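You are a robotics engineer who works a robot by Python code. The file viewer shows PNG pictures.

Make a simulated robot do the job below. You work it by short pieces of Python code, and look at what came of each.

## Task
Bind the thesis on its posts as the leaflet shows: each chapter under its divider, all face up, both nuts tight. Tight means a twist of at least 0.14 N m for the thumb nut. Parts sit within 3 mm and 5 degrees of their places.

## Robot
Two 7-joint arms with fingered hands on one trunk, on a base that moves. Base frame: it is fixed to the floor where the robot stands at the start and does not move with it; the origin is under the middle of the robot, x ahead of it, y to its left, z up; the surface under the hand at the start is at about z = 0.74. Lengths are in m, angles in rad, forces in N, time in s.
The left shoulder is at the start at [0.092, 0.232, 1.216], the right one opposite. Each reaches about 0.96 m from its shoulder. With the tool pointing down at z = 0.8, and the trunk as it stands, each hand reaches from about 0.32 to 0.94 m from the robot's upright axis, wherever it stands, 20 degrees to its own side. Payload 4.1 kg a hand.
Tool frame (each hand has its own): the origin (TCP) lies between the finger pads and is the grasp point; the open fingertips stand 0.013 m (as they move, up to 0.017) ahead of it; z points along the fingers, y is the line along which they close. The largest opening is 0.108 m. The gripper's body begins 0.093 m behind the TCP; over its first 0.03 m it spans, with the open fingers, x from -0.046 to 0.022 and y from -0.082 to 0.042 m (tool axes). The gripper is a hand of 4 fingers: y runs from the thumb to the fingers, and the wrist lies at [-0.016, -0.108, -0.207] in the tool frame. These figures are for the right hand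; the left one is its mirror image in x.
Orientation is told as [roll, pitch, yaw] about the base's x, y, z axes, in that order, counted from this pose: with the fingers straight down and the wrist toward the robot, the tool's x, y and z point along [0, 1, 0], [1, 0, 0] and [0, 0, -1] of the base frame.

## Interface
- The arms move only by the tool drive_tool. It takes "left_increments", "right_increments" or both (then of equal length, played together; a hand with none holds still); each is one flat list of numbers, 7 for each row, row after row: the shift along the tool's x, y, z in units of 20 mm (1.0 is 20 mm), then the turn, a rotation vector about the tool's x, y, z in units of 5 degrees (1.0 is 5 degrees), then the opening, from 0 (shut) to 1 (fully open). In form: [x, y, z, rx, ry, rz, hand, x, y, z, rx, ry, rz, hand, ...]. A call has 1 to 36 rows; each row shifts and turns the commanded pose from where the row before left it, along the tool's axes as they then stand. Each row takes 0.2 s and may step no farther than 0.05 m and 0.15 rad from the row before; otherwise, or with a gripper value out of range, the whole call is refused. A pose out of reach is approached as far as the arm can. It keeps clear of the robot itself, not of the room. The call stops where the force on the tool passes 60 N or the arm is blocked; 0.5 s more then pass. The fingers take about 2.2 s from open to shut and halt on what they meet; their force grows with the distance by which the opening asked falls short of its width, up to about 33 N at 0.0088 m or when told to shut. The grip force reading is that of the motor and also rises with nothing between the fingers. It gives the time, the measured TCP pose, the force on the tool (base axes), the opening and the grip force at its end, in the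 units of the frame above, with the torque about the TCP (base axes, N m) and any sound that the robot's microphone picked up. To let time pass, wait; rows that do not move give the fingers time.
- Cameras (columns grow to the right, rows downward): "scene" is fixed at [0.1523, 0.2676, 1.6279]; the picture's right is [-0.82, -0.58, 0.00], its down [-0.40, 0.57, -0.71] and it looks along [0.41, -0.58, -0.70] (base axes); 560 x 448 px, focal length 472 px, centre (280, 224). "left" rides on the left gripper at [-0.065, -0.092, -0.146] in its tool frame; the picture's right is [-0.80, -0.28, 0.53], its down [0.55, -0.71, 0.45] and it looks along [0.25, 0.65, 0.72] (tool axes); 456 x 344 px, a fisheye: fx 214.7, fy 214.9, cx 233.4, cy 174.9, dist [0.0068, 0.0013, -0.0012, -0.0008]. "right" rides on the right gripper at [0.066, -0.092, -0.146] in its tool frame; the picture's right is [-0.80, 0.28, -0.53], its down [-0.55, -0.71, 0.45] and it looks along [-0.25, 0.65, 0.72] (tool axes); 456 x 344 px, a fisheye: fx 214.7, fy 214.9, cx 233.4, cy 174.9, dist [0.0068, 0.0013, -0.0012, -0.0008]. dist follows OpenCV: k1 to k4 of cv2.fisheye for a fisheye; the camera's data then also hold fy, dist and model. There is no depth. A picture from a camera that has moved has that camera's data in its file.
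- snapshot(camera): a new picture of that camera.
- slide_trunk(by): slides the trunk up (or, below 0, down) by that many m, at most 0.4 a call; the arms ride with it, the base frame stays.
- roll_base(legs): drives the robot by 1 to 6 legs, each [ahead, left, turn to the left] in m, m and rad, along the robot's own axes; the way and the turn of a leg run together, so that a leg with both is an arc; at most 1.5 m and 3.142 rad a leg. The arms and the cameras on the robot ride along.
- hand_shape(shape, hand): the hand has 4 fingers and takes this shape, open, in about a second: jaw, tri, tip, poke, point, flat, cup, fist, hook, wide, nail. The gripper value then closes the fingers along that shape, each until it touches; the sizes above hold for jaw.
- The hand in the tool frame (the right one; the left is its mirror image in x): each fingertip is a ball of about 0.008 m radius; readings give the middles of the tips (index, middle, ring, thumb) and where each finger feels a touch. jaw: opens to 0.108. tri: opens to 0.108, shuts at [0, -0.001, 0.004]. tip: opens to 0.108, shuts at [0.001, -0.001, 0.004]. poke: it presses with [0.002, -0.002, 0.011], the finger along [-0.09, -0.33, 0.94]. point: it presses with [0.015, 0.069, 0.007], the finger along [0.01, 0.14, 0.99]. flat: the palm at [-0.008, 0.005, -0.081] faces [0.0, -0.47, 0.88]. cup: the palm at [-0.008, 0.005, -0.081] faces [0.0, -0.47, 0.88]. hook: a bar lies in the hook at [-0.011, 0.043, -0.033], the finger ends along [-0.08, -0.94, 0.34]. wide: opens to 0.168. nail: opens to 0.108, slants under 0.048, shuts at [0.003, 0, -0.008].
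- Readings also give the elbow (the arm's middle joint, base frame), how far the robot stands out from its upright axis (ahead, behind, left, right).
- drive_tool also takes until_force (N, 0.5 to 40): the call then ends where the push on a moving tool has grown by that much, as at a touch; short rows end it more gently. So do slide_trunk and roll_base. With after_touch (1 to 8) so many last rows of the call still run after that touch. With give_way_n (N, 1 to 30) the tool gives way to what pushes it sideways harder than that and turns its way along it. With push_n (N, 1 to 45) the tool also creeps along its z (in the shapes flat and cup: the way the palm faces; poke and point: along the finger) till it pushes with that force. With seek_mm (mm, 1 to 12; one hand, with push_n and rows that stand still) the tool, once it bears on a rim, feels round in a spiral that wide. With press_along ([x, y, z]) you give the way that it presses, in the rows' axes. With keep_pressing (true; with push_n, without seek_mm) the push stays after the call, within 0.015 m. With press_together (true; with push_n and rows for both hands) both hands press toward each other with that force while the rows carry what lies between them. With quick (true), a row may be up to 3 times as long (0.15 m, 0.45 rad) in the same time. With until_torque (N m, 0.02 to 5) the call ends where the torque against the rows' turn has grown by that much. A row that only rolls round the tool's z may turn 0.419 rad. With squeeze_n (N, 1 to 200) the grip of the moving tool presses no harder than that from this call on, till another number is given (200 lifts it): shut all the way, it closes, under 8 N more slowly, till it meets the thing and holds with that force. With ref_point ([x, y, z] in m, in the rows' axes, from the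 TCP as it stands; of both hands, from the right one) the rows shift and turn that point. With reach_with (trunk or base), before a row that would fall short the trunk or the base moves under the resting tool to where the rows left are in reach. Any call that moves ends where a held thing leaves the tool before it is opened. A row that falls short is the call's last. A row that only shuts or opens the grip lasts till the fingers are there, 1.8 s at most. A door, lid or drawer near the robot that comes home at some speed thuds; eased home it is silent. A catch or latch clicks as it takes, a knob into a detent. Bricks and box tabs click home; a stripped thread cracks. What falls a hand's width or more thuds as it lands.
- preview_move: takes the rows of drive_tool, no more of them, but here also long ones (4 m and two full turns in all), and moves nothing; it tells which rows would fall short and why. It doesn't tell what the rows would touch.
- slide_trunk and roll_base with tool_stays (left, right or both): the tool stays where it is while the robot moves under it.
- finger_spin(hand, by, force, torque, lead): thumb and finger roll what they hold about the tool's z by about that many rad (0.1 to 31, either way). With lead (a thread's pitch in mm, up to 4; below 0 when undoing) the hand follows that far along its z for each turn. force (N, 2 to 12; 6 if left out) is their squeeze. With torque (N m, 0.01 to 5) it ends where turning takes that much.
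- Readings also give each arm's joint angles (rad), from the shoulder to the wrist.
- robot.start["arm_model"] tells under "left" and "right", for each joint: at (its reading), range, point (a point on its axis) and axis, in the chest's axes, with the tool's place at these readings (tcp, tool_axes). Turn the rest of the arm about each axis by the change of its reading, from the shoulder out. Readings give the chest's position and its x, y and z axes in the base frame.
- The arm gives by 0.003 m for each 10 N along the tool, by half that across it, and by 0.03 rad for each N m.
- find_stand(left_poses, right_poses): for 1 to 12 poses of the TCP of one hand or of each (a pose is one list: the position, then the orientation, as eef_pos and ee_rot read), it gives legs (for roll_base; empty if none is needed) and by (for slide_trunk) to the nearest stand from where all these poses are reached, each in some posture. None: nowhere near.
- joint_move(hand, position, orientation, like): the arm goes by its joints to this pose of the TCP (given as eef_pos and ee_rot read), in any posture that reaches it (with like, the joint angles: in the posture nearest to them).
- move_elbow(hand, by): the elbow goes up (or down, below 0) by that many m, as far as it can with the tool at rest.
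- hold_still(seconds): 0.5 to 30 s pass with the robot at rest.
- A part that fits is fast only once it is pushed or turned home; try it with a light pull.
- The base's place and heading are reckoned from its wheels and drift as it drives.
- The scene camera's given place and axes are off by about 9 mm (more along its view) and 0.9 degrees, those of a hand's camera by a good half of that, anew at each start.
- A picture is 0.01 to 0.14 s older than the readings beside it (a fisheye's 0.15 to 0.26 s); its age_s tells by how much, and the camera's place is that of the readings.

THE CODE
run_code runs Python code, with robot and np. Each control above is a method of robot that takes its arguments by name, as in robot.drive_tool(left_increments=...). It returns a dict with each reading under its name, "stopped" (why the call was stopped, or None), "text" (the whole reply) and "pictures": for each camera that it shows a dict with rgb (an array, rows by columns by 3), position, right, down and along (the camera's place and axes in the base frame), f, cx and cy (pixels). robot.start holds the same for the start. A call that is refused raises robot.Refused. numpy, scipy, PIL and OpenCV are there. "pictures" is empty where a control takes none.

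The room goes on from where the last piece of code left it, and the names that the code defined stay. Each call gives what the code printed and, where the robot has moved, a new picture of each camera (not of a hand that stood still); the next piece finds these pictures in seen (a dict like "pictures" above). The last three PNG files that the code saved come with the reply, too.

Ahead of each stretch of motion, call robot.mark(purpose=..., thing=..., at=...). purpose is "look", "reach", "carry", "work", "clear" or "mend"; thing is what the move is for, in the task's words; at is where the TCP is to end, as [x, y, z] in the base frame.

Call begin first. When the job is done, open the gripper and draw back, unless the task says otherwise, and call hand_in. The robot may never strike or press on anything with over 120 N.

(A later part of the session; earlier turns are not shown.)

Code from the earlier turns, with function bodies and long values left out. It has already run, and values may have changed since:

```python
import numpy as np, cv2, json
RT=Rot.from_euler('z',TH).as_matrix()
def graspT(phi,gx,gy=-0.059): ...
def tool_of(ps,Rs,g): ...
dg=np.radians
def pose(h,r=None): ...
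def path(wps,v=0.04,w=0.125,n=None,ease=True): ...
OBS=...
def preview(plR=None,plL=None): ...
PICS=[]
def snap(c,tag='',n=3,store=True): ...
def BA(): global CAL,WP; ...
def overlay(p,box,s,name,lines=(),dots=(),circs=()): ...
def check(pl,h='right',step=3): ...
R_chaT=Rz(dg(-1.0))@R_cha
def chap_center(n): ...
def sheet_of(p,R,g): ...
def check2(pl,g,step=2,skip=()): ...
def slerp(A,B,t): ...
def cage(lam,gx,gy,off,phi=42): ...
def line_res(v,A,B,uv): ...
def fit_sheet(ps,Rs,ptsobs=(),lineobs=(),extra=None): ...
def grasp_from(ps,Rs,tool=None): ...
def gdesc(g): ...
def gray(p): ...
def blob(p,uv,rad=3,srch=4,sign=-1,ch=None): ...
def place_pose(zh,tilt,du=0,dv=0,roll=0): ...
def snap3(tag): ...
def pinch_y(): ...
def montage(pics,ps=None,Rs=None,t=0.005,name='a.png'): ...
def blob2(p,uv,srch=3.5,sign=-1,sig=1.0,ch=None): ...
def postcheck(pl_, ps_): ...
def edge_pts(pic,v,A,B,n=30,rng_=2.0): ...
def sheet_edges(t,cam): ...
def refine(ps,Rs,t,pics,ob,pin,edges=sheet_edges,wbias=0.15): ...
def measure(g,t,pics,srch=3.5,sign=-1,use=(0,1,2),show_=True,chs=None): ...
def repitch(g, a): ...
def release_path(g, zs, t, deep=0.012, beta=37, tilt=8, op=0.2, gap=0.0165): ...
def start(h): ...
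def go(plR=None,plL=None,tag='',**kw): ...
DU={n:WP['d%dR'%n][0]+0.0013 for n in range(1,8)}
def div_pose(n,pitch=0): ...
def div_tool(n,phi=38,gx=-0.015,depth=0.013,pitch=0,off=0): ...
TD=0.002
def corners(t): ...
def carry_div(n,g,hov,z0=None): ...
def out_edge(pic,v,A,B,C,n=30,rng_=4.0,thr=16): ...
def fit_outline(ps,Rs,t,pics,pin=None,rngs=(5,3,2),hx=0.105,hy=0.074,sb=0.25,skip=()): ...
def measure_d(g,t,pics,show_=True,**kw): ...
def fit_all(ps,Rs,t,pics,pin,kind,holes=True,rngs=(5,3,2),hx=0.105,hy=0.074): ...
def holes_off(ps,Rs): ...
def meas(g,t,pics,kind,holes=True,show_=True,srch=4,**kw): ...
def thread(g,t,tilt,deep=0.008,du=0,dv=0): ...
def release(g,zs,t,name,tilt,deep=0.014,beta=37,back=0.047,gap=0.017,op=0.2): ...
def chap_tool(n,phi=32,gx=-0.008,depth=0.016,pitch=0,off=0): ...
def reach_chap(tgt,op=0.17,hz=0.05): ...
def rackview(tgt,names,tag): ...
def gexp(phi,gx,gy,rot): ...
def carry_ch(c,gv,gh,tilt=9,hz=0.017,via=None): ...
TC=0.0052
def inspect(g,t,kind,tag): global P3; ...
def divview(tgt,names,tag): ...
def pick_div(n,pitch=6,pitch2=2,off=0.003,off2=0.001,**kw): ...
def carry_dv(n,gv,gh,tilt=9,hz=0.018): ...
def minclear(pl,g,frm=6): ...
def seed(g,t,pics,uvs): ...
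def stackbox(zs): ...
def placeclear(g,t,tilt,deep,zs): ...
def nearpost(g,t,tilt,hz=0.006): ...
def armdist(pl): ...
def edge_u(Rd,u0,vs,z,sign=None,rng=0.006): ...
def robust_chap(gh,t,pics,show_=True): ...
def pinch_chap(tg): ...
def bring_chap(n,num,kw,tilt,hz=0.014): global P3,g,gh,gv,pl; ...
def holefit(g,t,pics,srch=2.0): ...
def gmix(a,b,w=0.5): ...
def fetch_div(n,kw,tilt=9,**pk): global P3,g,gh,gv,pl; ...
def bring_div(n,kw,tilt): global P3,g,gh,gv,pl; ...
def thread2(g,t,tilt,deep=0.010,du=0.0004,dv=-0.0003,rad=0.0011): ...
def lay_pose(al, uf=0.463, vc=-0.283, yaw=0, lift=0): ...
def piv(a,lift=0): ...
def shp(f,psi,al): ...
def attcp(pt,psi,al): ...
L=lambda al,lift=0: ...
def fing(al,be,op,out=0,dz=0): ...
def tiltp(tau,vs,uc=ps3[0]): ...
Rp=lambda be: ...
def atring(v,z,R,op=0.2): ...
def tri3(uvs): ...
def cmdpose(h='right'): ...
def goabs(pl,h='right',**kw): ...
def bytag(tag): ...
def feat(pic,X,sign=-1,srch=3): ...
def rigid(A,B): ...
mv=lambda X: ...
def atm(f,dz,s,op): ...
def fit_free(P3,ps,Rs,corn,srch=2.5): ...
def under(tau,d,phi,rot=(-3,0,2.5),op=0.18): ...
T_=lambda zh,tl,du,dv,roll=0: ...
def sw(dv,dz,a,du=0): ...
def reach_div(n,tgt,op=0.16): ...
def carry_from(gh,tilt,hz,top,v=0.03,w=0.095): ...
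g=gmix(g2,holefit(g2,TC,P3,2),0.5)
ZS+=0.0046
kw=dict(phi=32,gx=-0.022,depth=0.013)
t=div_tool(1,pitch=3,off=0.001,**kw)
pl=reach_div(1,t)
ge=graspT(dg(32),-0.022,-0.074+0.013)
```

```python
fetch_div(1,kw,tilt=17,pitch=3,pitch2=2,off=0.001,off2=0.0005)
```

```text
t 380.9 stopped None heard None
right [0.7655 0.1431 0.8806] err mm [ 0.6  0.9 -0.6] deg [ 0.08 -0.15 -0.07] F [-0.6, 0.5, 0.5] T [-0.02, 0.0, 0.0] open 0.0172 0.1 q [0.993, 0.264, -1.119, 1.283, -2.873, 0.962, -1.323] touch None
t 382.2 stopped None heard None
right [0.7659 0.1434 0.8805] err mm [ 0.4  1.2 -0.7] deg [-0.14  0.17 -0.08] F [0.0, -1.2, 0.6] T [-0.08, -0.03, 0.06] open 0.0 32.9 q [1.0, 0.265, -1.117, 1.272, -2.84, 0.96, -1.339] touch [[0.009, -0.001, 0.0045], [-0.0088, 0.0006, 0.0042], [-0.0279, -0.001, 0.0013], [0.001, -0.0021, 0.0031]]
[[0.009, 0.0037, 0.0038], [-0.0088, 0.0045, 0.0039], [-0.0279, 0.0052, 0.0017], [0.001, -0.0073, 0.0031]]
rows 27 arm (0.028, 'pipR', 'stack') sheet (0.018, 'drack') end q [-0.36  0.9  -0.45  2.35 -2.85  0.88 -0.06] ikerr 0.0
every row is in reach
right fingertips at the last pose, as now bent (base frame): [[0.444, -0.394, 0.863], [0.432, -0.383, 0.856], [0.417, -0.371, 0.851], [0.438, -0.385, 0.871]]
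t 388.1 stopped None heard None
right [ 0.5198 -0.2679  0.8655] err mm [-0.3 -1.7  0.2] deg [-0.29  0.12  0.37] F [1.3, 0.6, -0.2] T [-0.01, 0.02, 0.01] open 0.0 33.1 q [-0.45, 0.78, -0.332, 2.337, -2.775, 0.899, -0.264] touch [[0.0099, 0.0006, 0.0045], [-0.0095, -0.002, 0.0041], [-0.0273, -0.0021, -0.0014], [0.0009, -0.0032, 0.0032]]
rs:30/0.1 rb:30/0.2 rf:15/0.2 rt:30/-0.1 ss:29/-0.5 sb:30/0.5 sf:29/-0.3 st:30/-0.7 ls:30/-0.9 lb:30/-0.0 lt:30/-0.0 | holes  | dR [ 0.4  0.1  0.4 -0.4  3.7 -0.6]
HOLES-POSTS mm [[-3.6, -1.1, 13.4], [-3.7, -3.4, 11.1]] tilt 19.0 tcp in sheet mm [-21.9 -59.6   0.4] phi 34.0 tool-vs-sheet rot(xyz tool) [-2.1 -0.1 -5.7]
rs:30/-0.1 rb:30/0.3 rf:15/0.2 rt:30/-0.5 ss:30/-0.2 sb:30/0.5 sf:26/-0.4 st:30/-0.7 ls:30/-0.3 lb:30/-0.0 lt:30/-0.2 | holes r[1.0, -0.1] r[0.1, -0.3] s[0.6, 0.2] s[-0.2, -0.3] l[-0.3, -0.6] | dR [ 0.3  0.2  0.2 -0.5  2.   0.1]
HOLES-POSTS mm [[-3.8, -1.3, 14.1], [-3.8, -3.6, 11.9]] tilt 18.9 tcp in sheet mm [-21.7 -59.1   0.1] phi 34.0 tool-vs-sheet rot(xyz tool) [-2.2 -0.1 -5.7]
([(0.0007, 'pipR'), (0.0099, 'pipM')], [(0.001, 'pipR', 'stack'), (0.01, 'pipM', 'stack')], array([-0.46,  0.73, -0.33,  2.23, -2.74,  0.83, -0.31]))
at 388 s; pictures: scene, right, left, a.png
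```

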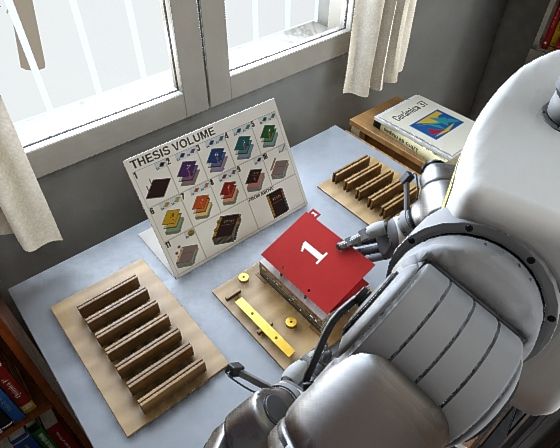

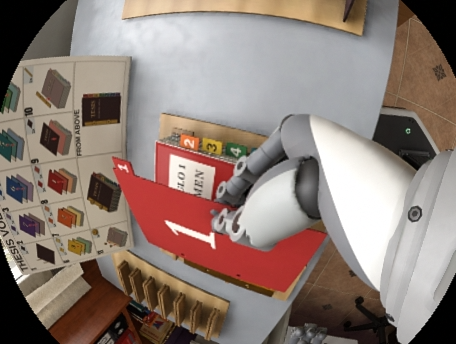

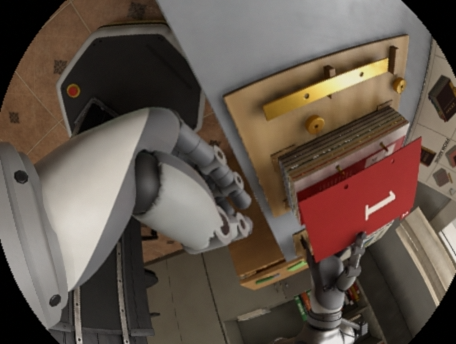

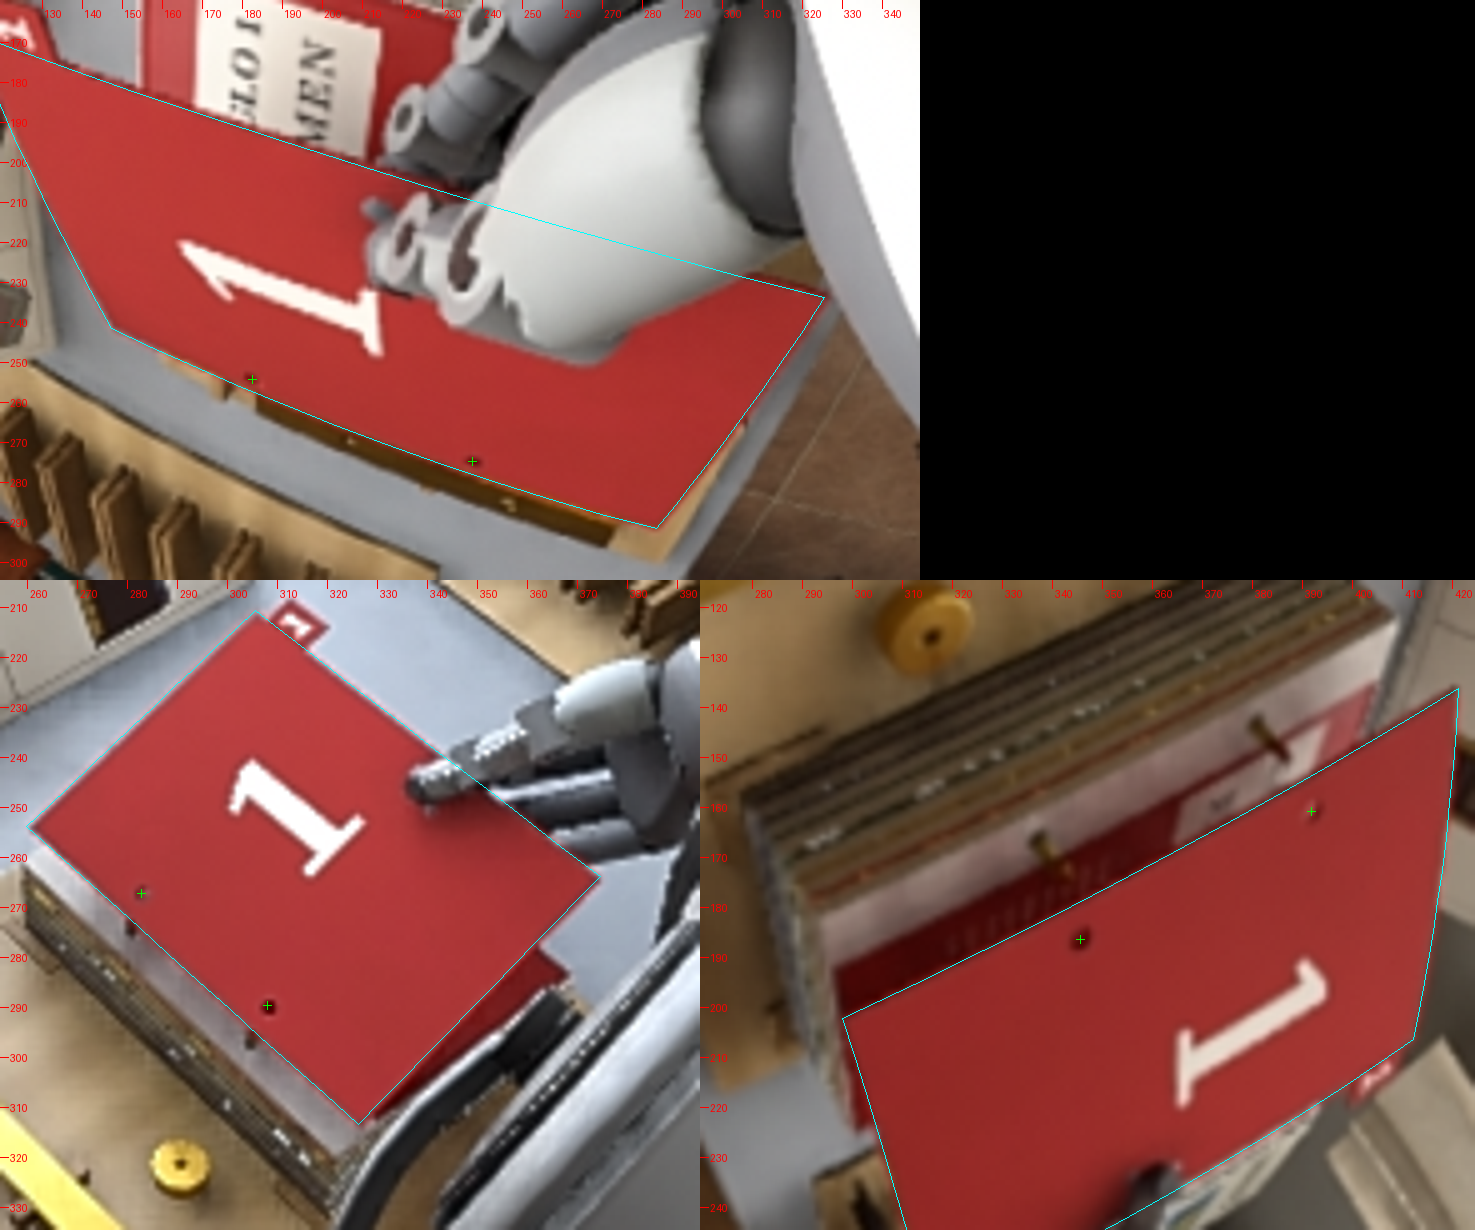

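```python
print(placeclear(g,TD,17,0.008,ZS))
r=thread2(g,TD,17,deep=0.008,du=0.0006,dv=-0.0005)
g2=inspect(g,TD,'plain','thd1')
```

```text
([(0.0053, 'pipR'), (0.013, 'pipM')], [(0.005, 'pipR', 'stack'), (0.013, 'pipM', 'stack')], array([-0.46,  0.73, -0.33,  2.25, -2.73,  0.84, -0.31]))
t 391.4 stopped None heard None
right [ 0.5205 -0.2676  0.8435] err mm [-1.5 -1.   1.2] deg [ 0.01 -0.09 -0.39] F [0.0, -2.4, 0.5] T [-0.01, 0.02, -0.04] open 0.0 32.6 q [-0.449, 0.749, -0.349, 2.269, -2.77, 0.848, -0.255] touch [[0.0099, 0.0001, 0.0038], [-0.0092, -0.0021, 0.0038], [-0.0266, -0.0032, -0.0008], [0.0009, -0.0029, 0.0029]]
rs:29/0.0 rb:30/0.2 rf:15/0.0 rt:30/0.0 ss:30/-0.5 sb:30/0.3 sf:27/-0.1 st:30/-0.3 ls:30/-0.4 lb:30/-0.3 lt:30/-0.3 | holes  | dR [ 0.2 -0.1  0.4 -0.3  0.8 -1.7]
HOLES-POSTS mm [[0.2, -0.3, -6.3], [0.1, 0.5, -5.8]] tilt 17.2 tcp in sheet mm [-21.8 -61.   -0.7] phi 34.0 tool-vs-sheet rot(xyz tool) [-1.8 -0.1 -6. ]
at 391 s; pictures: scene, right, a.png
```

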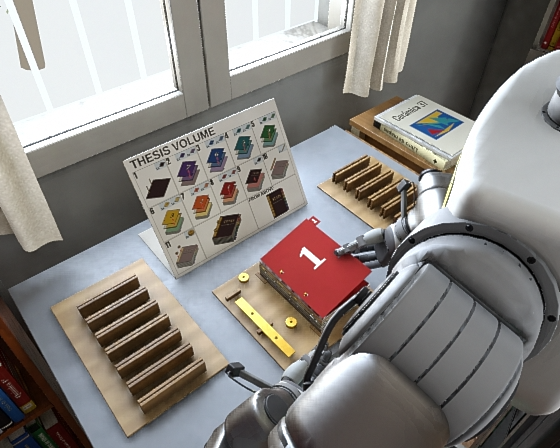

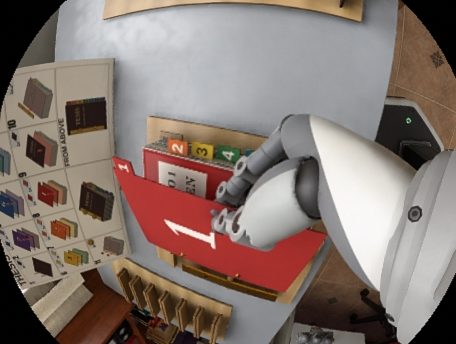

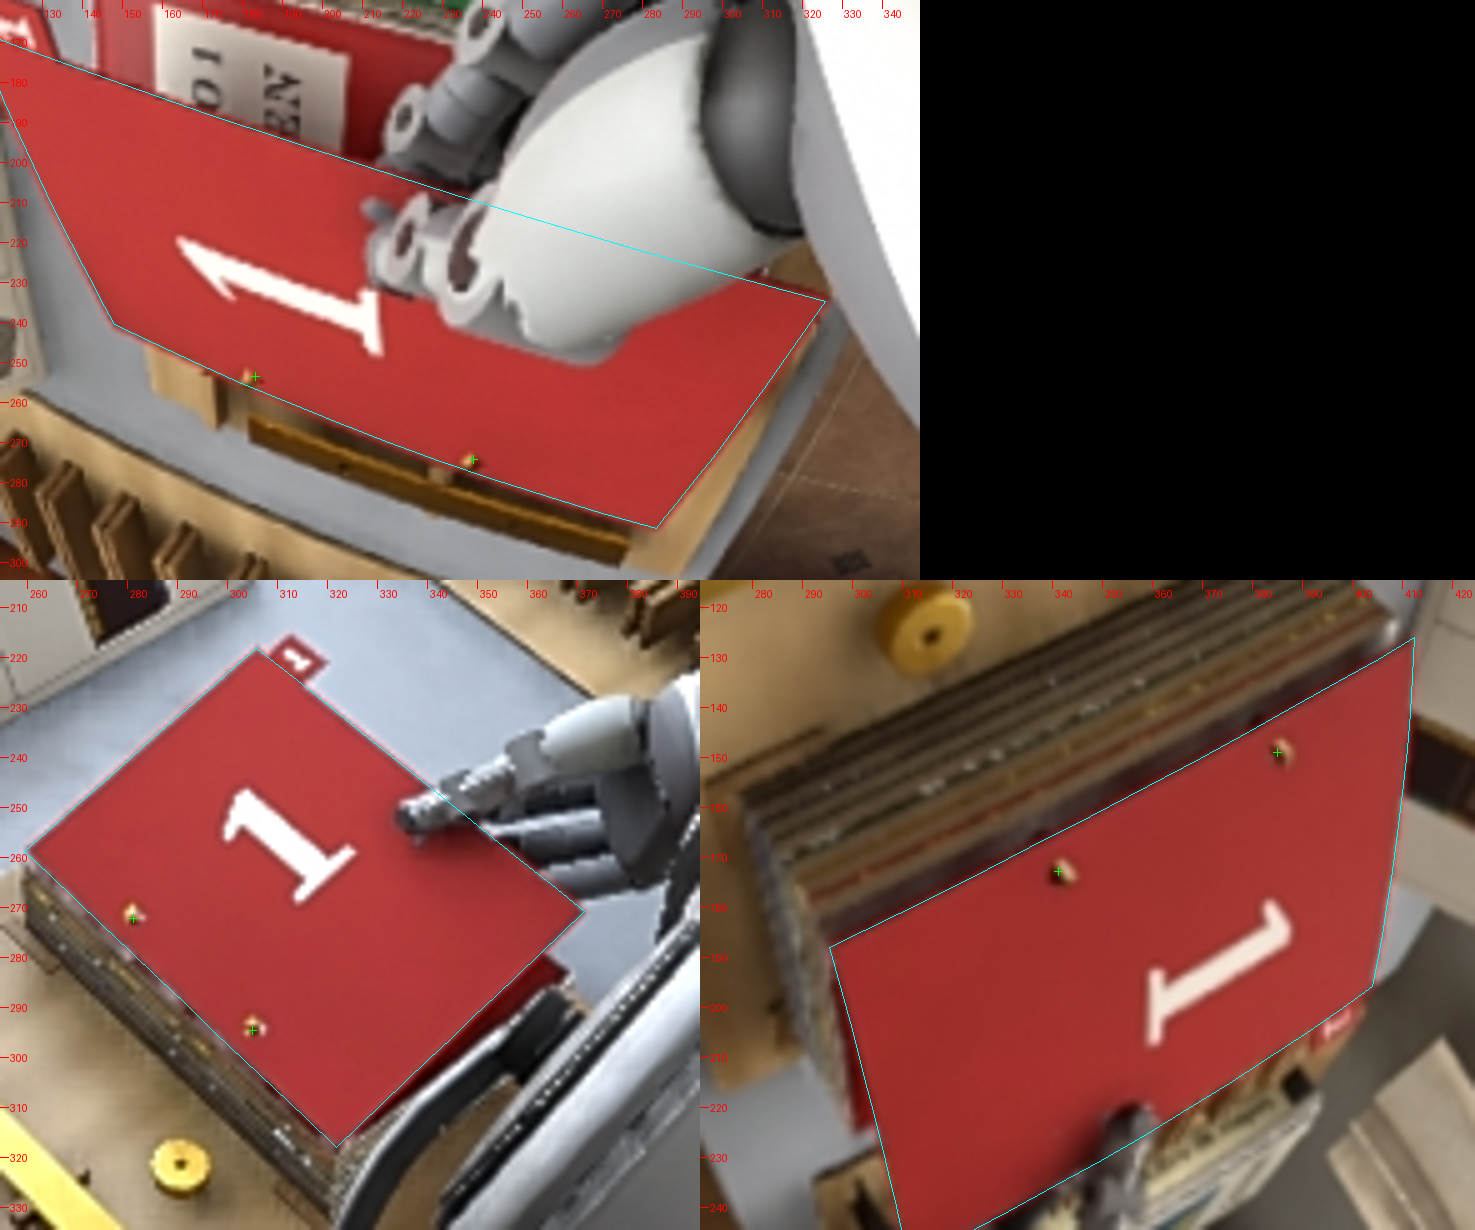

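```python
r=release(g,ZS,TD,'divider 1',17,deep=0.009,back=0.046,gap=0.021); ZS+=0.0018; OBS['stack']=stackbox(ZS)
```

```text
t 393.7 stopped None heard None
right [ 0.5273 -0.2626  0.8335] err mm [-0.7  1.1  0.7] deg [ 0.16 -0.07 -0.01] F [-0.4, -0.8, 0.1] T [-0.01, -0.03, -0.01] open 0.0202 0.1 q [-0.201, 0.681, -0.337, 2.246, -2.545, 1.466, -0.131] touch None
t 395.4 stopped None heard None
right [ 0.5283 -0.3108  0.851 ] err mm [ 0.2  1.9 -1.8] deg [ 0.21 -0.1  -0.01] F [-0.7, 0.2, -0.2] T [-0.01, 0.02, -0.01] open 0.0202 0.1 q [-0.278, 0.81, -0.234, 2.276, -2.414, 1.398, -0.168] touch None
at 395 s; pictures: scene, right, left
```

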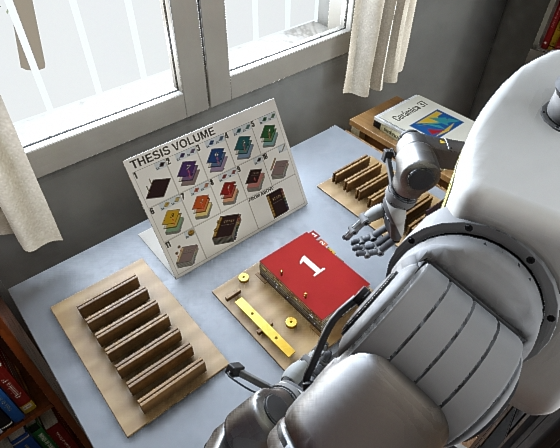

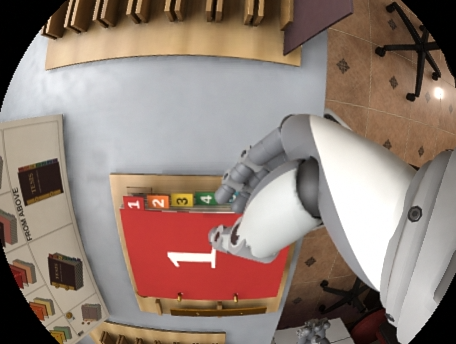

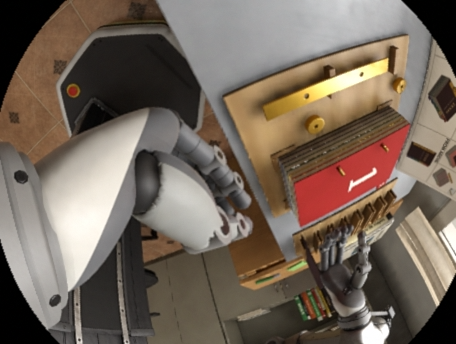

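```python
print(R_chaT, WP['covL'],WP['covR'])
kwc=dict(phi=32,gx=-0.004,depth=0.018)
tg=chap_tool('cov',**kwc); print(tg)
pl=reach_chap(tg); print(len(pl)); check(pl,step=2)
rr=preview(pl)
Rd=snap('right','precov')
overlay(Rd,(250,0,400,100),8,'a.png',lines=[(WP['covL'],WP['covR']),(WP['covL'],WP['covL']-[0,0,0.148]),(WP['covR'],WP['covR']-[0,0,0.148])])
Ld=snap('left','precovL')
overlay(Ld,(270,200,400,330),8,'b.png',lines=[(WP['covL'],WP['covR']),(WP['covL'],WP['covL']-[0,0,0.148]),(WP['covR'],WP['covR']-[0,0,0.148])])
print(list(PICS.keys())[:10] if isinstance(PICS,dict) else [p.get('tag') for p in PICS][-60:])
```

```text
[[-0.0175  0.      0.9998]
 [-0.9998  0.     -0.0175]
 [ 0.     -1.      0.    ]] [ 0.4553 -0.4753  0.8944] [ 0.4514 -0.6856  0.8946]
(array([ 0.4534, -0.5764,  0.8765]), array([[-0.0148, -0.9998, -0.0092],
       [-0.8479,  0.0175, -0.5298],
       [ 0.5299,  0.    , -0.848 ]]))
16
0 [ 0.5329 -0.3108  0.8656] [-0.25  0.84 -0.23  2.28 -2.38  1.42 -0.14] 0.0 [(0.066, 'pipR', 'stack'), (0.073, 'pipM', 'stack')]
2 [ 0.5335 -0.3332  0.8949] [-0.17  0.9  -0.21  2.35 -2.31  1.59  0.04] 0.0 [(0.082, 'knI', 'cover'), (0.099, 'knR', 'cover')]
4 [ 0.5247 -0.3699  0.9075] [-0.09  0.96 -0.23  2.36 -2.25  1.78  0.28] 0.0 [(0.069, 'knI', 'cover'), (0.069, 'pipI', 'cover')]
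6 [ 0.513  -0.4071  0.9223] [-0.02  1.03 -0.28  2.35 -2.14  1.93  0.5 ] 0.0 [(0.047, 'pipI', 'cover'), (0.053, 'pipM', 'cover')]
8 [ 0.4991 -0.4447  0.9368] [ 0.07  1.14 -0.38  2.32 -2.01  1.98  0.74] 0.0 [(0.05, 'pipI', 'cover'), (0.053, 'pipM', 'cover')]
10 [ 0.4841 -0.4824  0.9484] [ 0.14  1.25 -0.51  2.26 -1.87  1.99  0.94] 0.0 [(0.065, 'pipR', 'cover'), (0.067, 'pipM', 'cover')]
12 [ 0.4691 -0.5193  0.9514] [ 0.18  1.32 -0.62  2.18 -1.78  1.99  1.08] 0.0 [(0.068, 'pipR', 'cover'), (0.075, 'pipM', 'cover')]
14 [ 0.4561 -0.5641  0.9351] [ 0.18  1.37 -0.72  2.05 -1.76  1.95  1.13] 0.0 [(0.054, 'pipR', 'cover'), (0.064, 'pipM', 'cover')]
15 [ 0.4534 -0.5764  0.9265] [ 0.18  1.38 -0.77  2.01 -1.76  1.93  1.13] 0.0 [(0.046, 'pipR', 'cover'), (0.057, 'pipM', 'cover')]
every row is in reach
right fingertips at the last pose, as now bent (base frame): [[0.274, -0.678, 0.929], [0.278, -0.663, 0.92], [0.281, -0.646, 0.914], [0.312, -0.679, 0.925]]
['ease2m', 'ease2m', 'ease2m', 'ease2n', 'ease2n', 'ease2n', 'scoop2n', 'scoop2n', 'scoop2n', 'scoop2o', 'scoop2o', 'scoop2o', 'hovc2b', 'hovc2b', 'hovc2b', 'hovc2c', 'hovc2c', 'hovc2c', 'nearc2', 'nearc2', 'nearc2', 'thr2', 'thr2', 'thr2', 'thr2b', 'thr2b', 'thr2b', 'rel2', 'rel2', 'rel2', 'hd2', 'hovd2', 'hovd2', 'hovd2', 'thd2', 'thd2', 'thd2', 'reld2', 'reld2', 'reld2', 'hc1', 'lift1', 'hovc1', 'hovc1', 'hovc1', 'nearc1', 'nearc1', 'nearc1', 'thr1', 'thr1', 'thr1', 'dv1', 'hovd1', 'hovd1', 'hovd1', 'thd1', 'thd1', 'thd1', 'precov', 'precovL']
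at 395 s; pictures: scene, a.png, b.png
```

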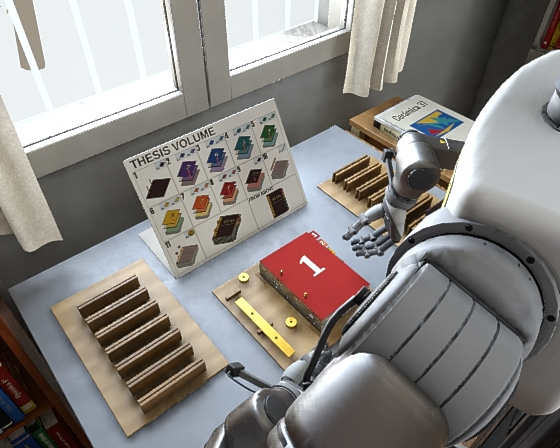

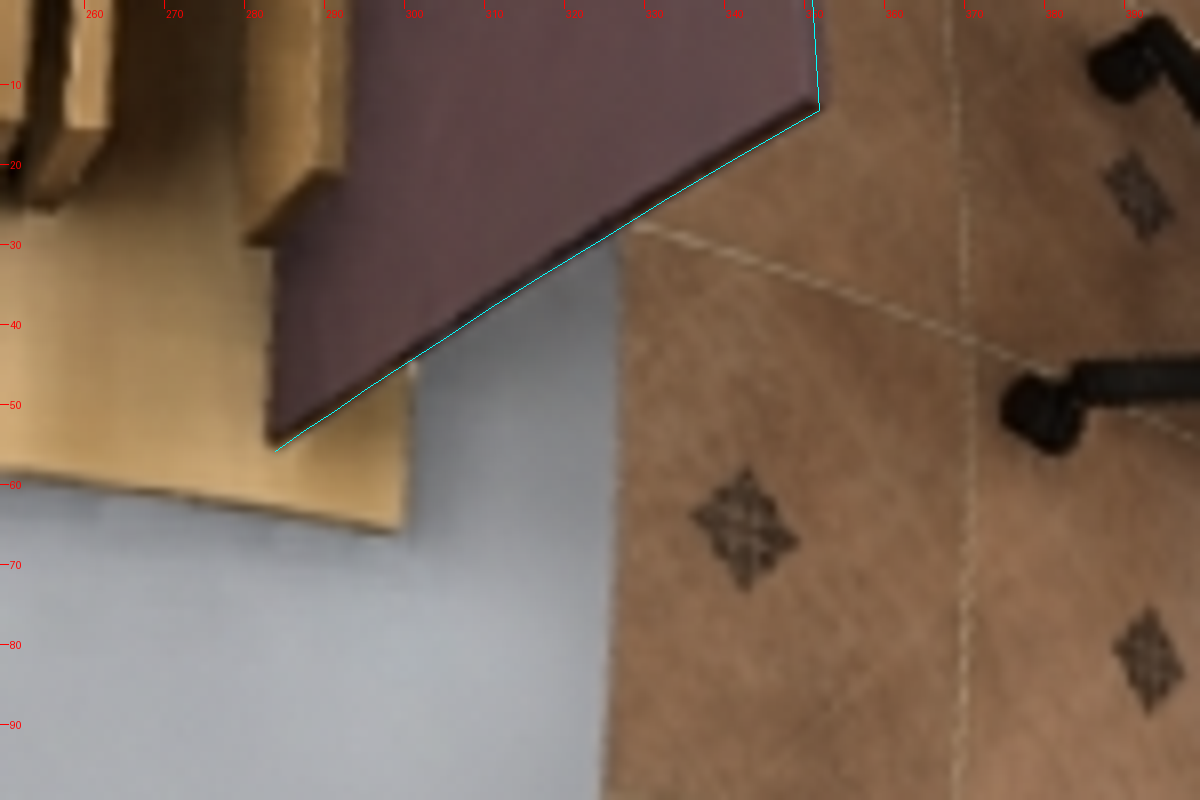

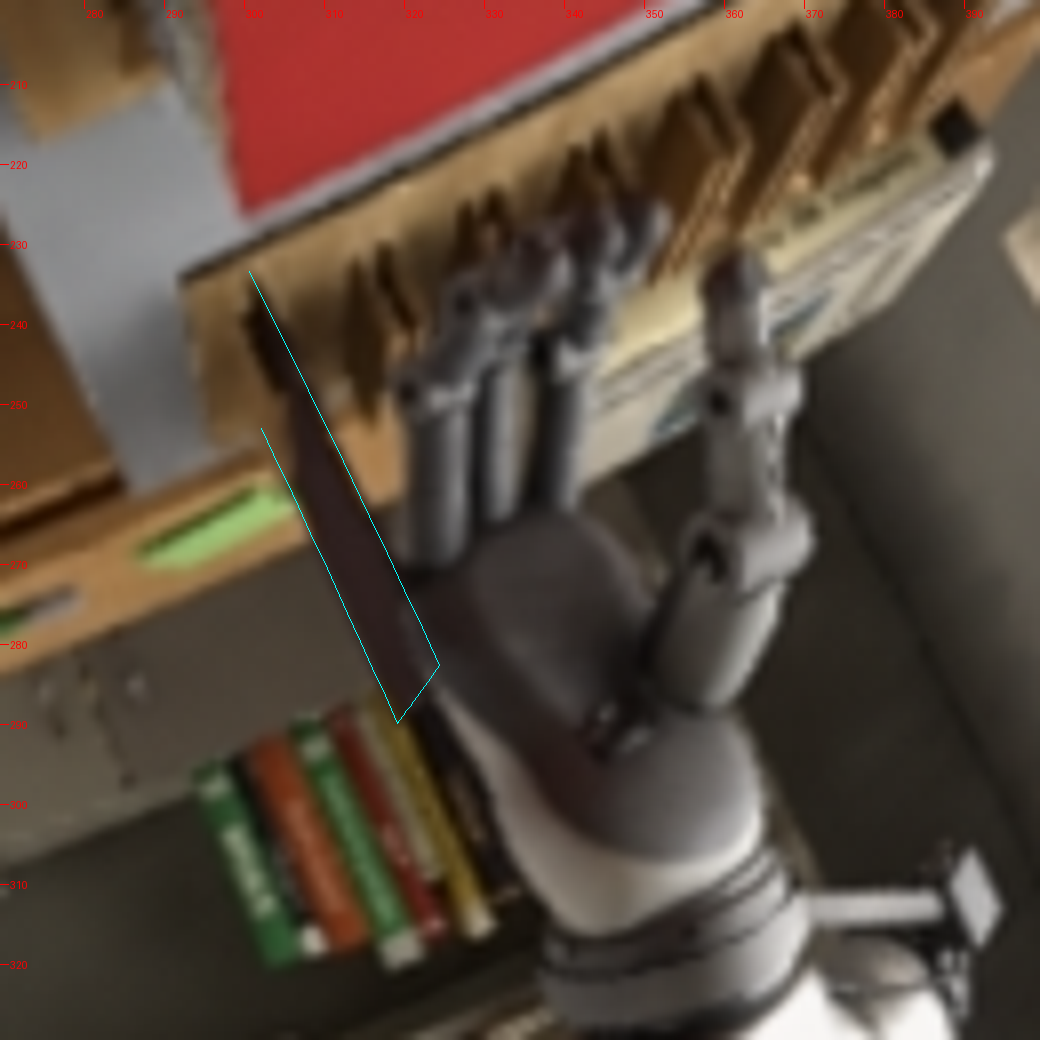

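```python
for dp in (0.014,0.017,0.020):
    ge=gexp(33,-0.006,-0.074+dp,[-2,0,-6])
    print(dp,[(tl,placeclear(ge,0.002,tl,0.007,ZS)[0][0]) for tl in (17,19,21)])
kwc=dict(phi=32,gx=-0.006,depth=0.017)
tg=chap_tool('cov',**kwc)
pl=reach_chap(tg)
robot.mark(purpose='reach',thing='front cover',at=list(RT@tg[0]))
r=go(pl)
Rd=rackview(tg,['cov'],'hcov')
```

```text
0.014 [(17, (0.0053, 'pipR')), (19, (0.0098, 'pipR')), (21, (0.0145, 'pipR'))]
0.017 [(17, (0.0034, 'pipR')), (19, (0.0081, 'pipR')), (21, (0.0129, 'pipR'))]
0.02 [(17, (0.002, 'pipR')), (19, (0.0068, 'pipR')), (21, (0.0116, 'pipR'))]
t 399.1 stopped None heard None
right [ 0.4532 -0.5756  0.9267] err mm [-0.2 -1.2 -0.8] deg [0.15 0.11 0.02] F [0.3, 0.0, 1.5] T [0.0, -0.03, -0.01] open 0.019 0.1 q [0.251, 1.414, -0.867, 2.028, -1.726, 1.873, 1.159] touch None
at 399 s; pictures: scene, right, left, a.png
```

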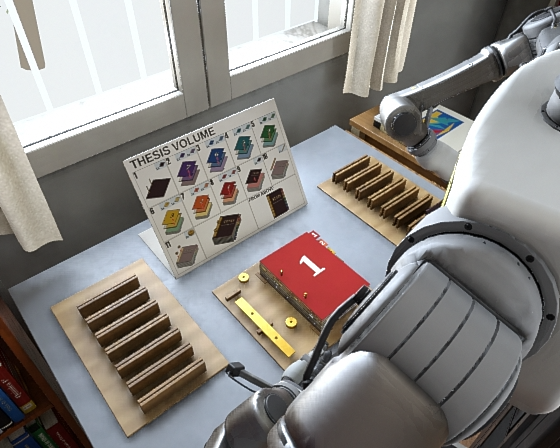

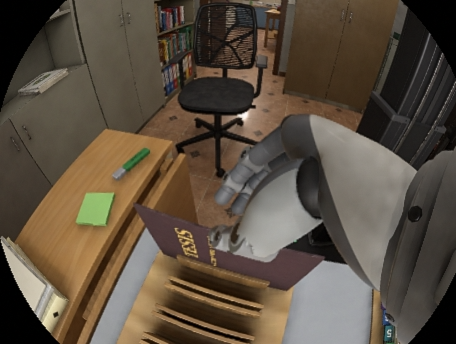

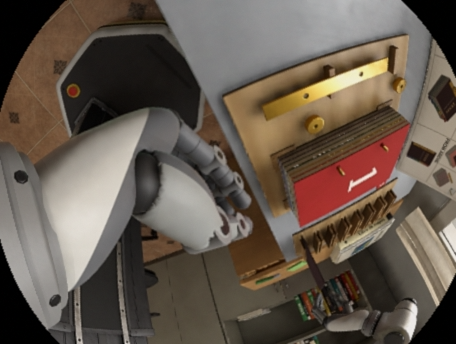

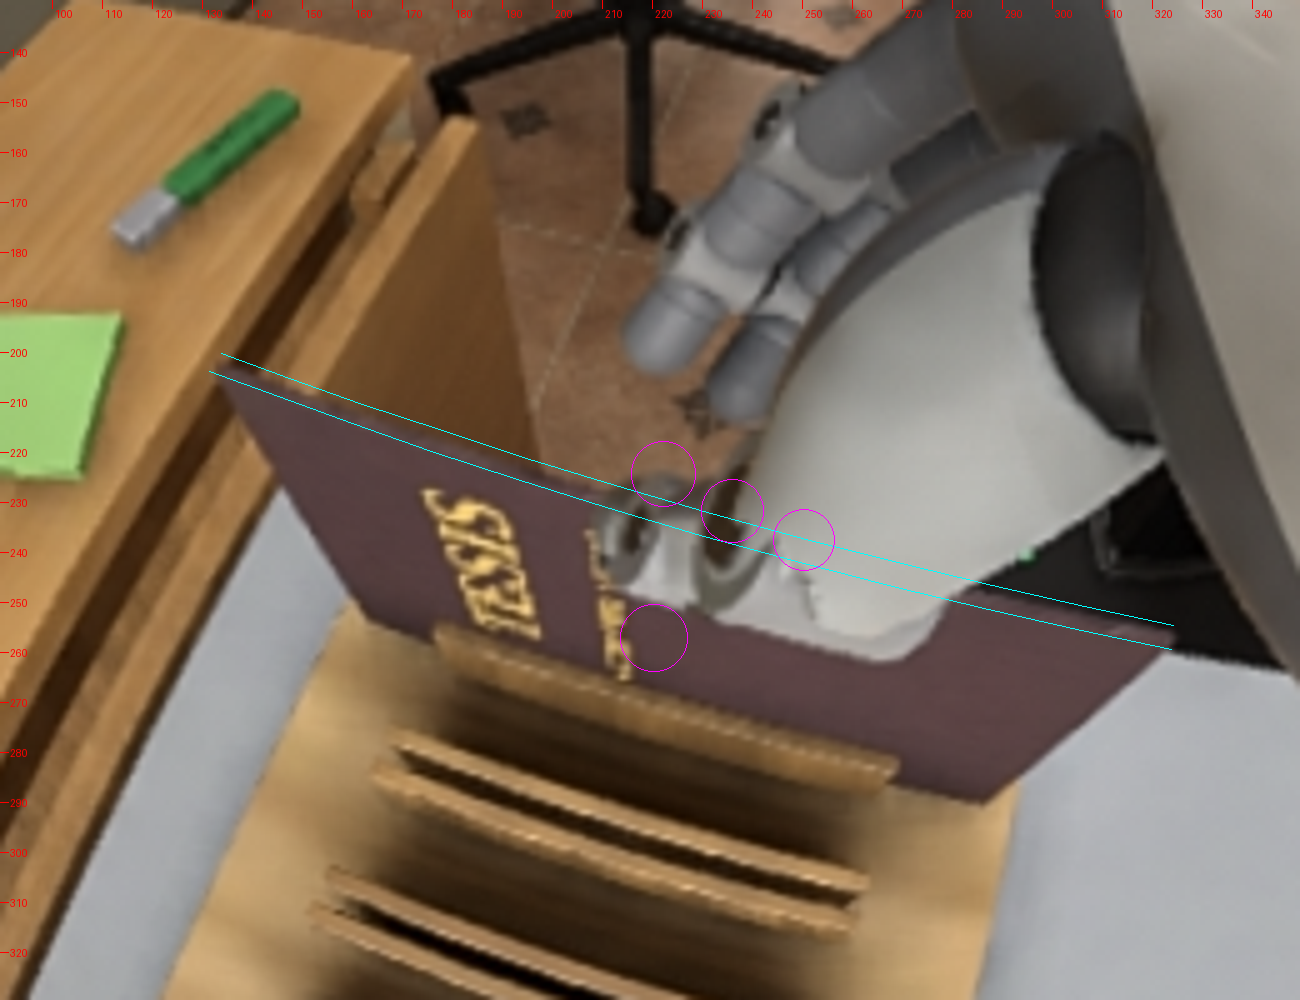

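```python
TV=0.0025
c=chap_center('cov')
g0=gexp(32,-0.006,-0.074+0.018,[0,0,0]); g1=gexp(32,-0.006,-0.074+0.018,[-1,0,-3.5])
a=tool_of(c,R_chaT,g0); b=tool_of(c+R_chaT[:,2]*0.0005,R_chaT,g1)
r=go(path([(*pose('right'),0.17),(a[0]+[0,0,0.025],a[1],0.17),(*a,0.17)],v=0.018),until_force=8)
if not r['stopped']:
    r=go([((a[0]+b[0])/2,slerp(a[1],b[1],0.4),0),(*b,0),(*b,0),(*b,0)]); print(r['right_fingertips'])
    if not r['stopped'] and r['right_grasp_force']>15:
        robot.mark(purpose='carry',thing='front cover',at=list(RT@tool_of(*place_pose(0.81,dg(19)),g1)[0]))
        g1b=gexp(32.5,-0.006,-0.074+0.018,[-2,0,-6])
        up=tool_of(c+[0,0,0.045],R_chaT,g1b)
        r=go(path([(*b,0),(*up,0)],v=0.012,w=0.05)); print(r['right_fingertips'])
        Rd=snap('right','liftcov')
        ps,Rs=sheet_of(*pose('right'),g1b)
        cs=[ps+Rs@np.array([x,y,TV/2]) for x,y in((0.105,0.074),(-0.105,0.074),(-0.105,-0.074),(0.105,-0.074))]
        overlay(Rd,(90,130,350,330),5,'a.png',lines=[(cs[i],cs[(i+1)%4]) for i in range(4)])
```

```text
t 401.5 stopped None heard None
right [ 0.4543 -0.5741  0.8767] err mm [0.9 0.3 0.2] deg [-0.02  0.29  0.02] F [0.3, 0.6, 0.9] T [0.0, 0.0, -0.03] open 0.019 0.0 q [0.279, 1.335, -0.97, 1.92, -1.798, 1.81, 1.133] touch None
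t 402.7 stopped None heard None
right [ 0.4533 -0.5757  0.8773] err mm [-0.7 -1.3  0.8] deg [ 0.03 -0.07 -0.01] F [-0.4, 0.3, 0.1] T [0.01, 0.01, 0.03] open 0.0004 33.1 q [0.316, 1.328, -1.023, 1.908, -1.792, 1.826, 1.096] touch [[0.0089, -0.0008, 0.0055], [-0.0093, -0.0013, 0.003], [-0.0272, -0.0018, 0.0008], [0.0009, -0.0031, 0.0033]]
[[0.0079, 0.0048, 0.0054], [-0.0104, 0.0073, 0.0035], [-0.0271, 0.0036, 0.0009], [0.0009, -0.0087, 0.0026]]
t 404.4 stopped None heard None
right [ 0.4527 -0.5742  0.9213] err mm [-0.8  0.2 -0.2] deg [-0.04 -0.1  -0.07] F [0.4, 0.1, -0.9] T [0.0, -0.02, 0.01] open 0.0004 32.5 q [0.454, 1.41, -1.147, 1.99, -1.689, 1.833, 1.115] touch [[0.0092, 0.0013, 0.0054], [-0.0099, -0.0002, 0.0013], [-0.0278, -0.0018, 0.0006], [0.0012, -0.0023, 0.0025]]
[[0.0089, 0.0057, 0.0055], [-0.0102, 0.0063, 0.0034], [-0.0273, 0.0029, -0.0001], [0.0014, -0.0075, 0.0017]]
at 404 s; pictures: scene, right, left, a.png
```

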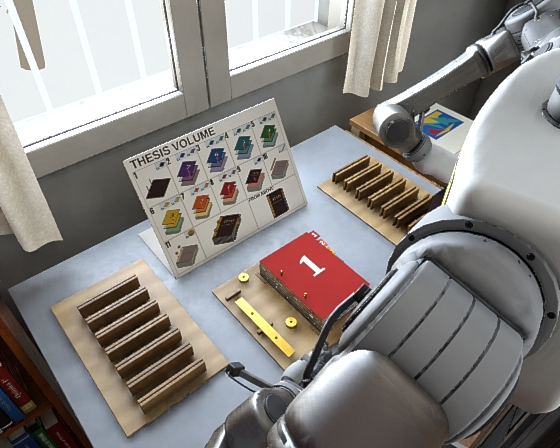

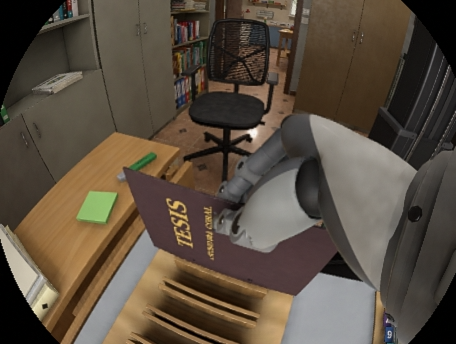

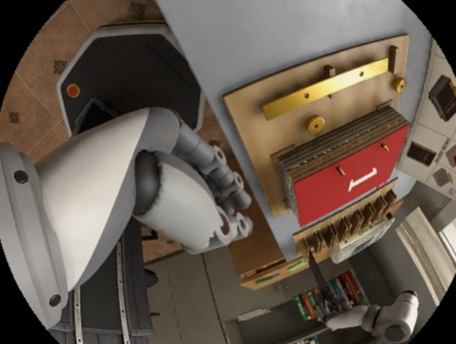

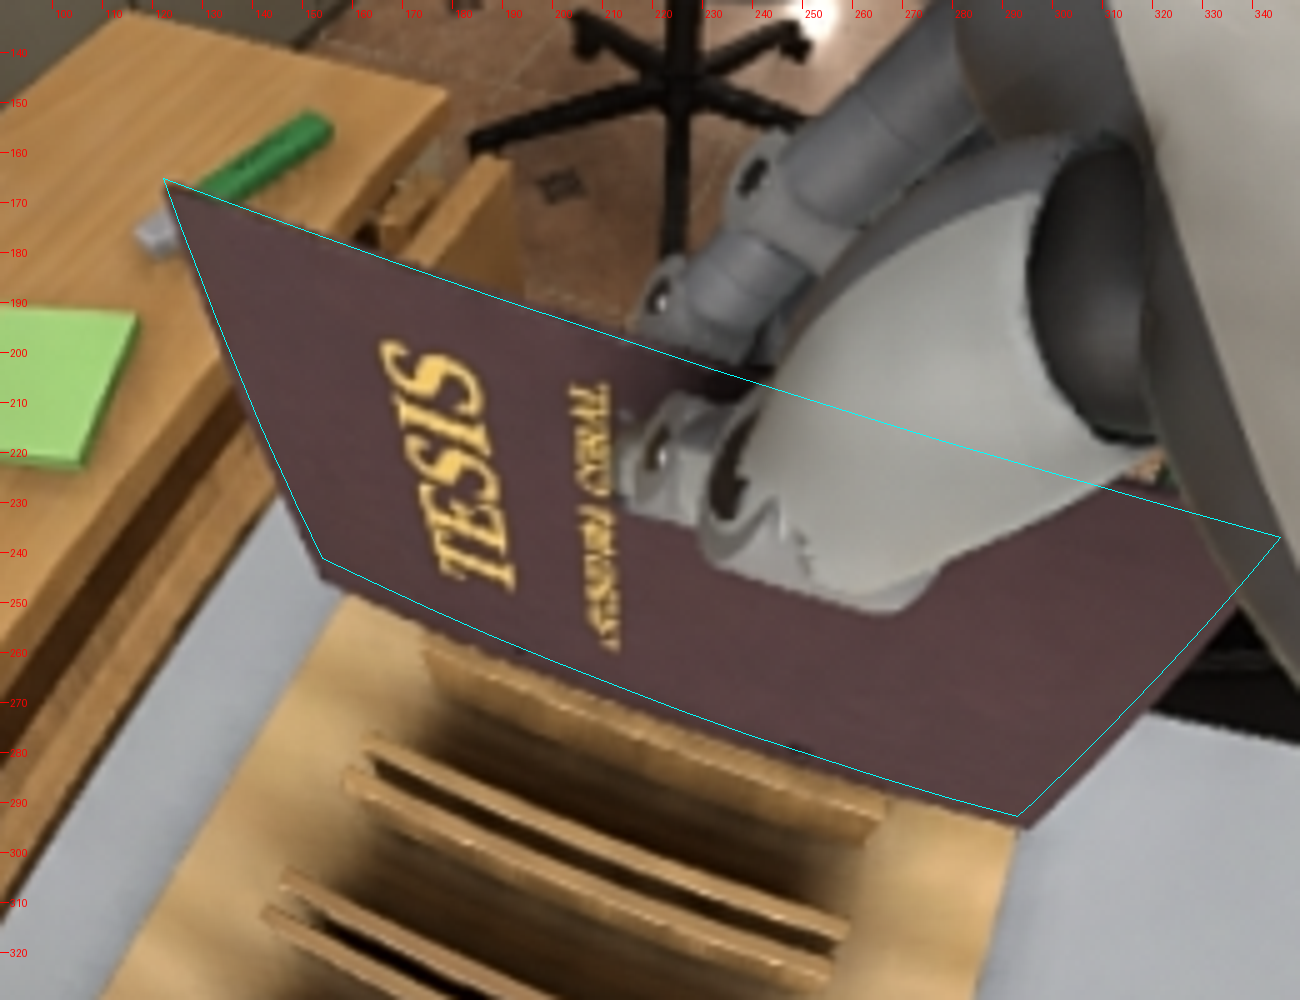

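```python
OBS.pop('cover',None)
gh=gexp(33.5,-0.007,-0.074+0.018,[-1.5,0,-5.5])
p,R=pose('right'); top=(p+[0.006,0.012,0.035],R)
pl=carry_from(gh,19,0.016,top); a_,b_=minclear(pl,gh,5); rr=preview(pl); check2(pl,gh,step=3)
if 'every row' in rr['text'] and a_>0.01 and b_>0.01:
    r=go(pl); P3=snap3('hovcov')
    if not r['stopped']:
        g=meas(gh,TV,P3,'plain',rngs=(9,5,3),holes=False,show_=False); g=meas(g,TV,P3,'plain',rngs=(3,2,2),holes=False)
```

```text
rows 25 arm (0.029, 'pipR', 'stack') sheet (0.02, 'lhand') end q [-0.21  0.98 -0.57  2.34 -2.86  0.92  0.11] ikerr 0.0
every row is in reach
right fingertips at the last pose, as now bent (base frame): [[0.463, -0.393, 0.864], [0.448, -0.381, 0.86], [0.434, -0.37, 0.858], [0.456, -0.384, 0.874]]
0 [ 0.454 -0.572  0.933] [ 0.48  1.42 -1.16  2.   -1.67  1.84  1.12] 0.0 [(0.155, 'pipR', 'rackbase')] sheet [(0.017, 'rackbase'), (0.058, 'table')]
3 [ 0.48  -0.535  0.961] [ 0.6   1.43 -1.17  2.12 -1.67  1.84  1.13] 0.0 [(0.182, 'pipR', 'rackbase')] sheet [(0.037, 'rackbase'), (0.078, 'table')]
6 [ 0.513 -0.493  0.964] [ 0.69  1.41 -1.18  2.22 -1.77  1.77  1.08] 0.0 [(0.183, 'pipR', 'rackbase')] sheet [(0.035, 'rackbase'), (0.076, 'table')]
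9 [ 0.544 -0.449  0.961] [ 0.75  1.39 -1.19  2.29 -1.89  1.67  1.  ] 0.0 [(0.178, 'pipR', 'rackbase')] sheet [(0.034, 'rackbase'), (0.075, 'table')]
12 [ 0.571 -0.405  0.947] [ 0.76  1.36 -1.2   2.33 -2.05  1.52  0.89] 0.0 [(0.164, 'pipM', 'rackbase')] sheet [(0.062, 'stack'), (0.07, 'table')]
15 [ 0.588 -0.361  0.929] [ 0.73  1.33 -1.22  2.36 -2.26  1.37  0.8 ] 0.0 [(0.143, 'pipR', 'stack')] sheet [(0.035, 'stack'), (0.066, 'board')]
18 [ 0.585 -0.318  0.911] [ 0.65  1.29 -1.24  2.4  -2.53  1.24  0.74] 0.0 [(0.102, 'pipR', 'stack')] sheet [(0.035, 'stack'), (0.055, 'posts')]
21 [ 0.557 -0.275  0.907] [ 0.51  1.21 -1.23  2.49 -2.86  1.23  0.66] 0.0 [(0.076, 'pipR', 'stack')] sheet [(0.032, 'posts'), (0.045, 'stack')]
24 [ 0.536 -0.262  0.868] [-0.21  0.98 -0.57  2.34 -2.86  0.92  0.11] 0.0 [(0.029, 'pipR', 'stack')] sheet [(0.014, 'posts'), (0.02, 'lhand')]
t 410.0 stopped None heard None
right [ 0.536  -0.2595  0.8687] err mm [-0.1  2.3  0.5] deg [-0.02  0.02  0.14] F [-0.1, -0.9, -0.4] T [-0.02, 0.02, 0.01] open 0.0004 32.9 q [-0.206, 0.974, -0.571, 2.36, -2.859, 0.946, 0.11] touch [[0.0091, 0.0011, 0.0045], [-0.0084, -0.0019, 0.0033], [-0.026, -0.002, -0.0002], [0.001, -0.0032, 0.0034]]
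rs:30/0.1 rb:25/0.1 rf:13/0.3 rt:30/0.1 ss:29/0.0 sb:30/0.1 sf:27/-0.2 st:30/0.2 ls:30/-0.7 lb:30/0.3 lt:25/0.2 | holes  | dR [ 0.1  0.8  0.4 -0.  -0.1 -0.6]
HOLES-POSTS mm [[-2.9, 1.5, 18.3], [-3.0, 1.6, 18.1]] tilt 18.6 tcp in sheet mm [ -4.  -54.7  -0.5] phi 33.4 tool-vs-sheet rot(xyz tool) [-1.9 -0.1 -5.7]
rs:30/0.1 rb:25/0.1 rf:13/0.3 rt:30/0.1 ss:30/0.0 sb:30/0.2 sf:28/-0.2 st:30/0.2 ls:30/-0.7 lb:30/0.3 lt:25/0.2 | holes  | dR [ 0.1  0.7  0.5 -0.   0.  -0.6]
HOLES-POSTS mm [[-2.8, 1.5, 18.2], [-2.9, 1.6, 18.0]] tilt 18.6 tcp in sheet mm [ -4.1 -54.7  -0.5] phi 33.4 tool-vs-sheet rot(xyz tool) [-1.9 -0.1 -5.6]
at 410 s; pictures: scene, right, left, a.png
```

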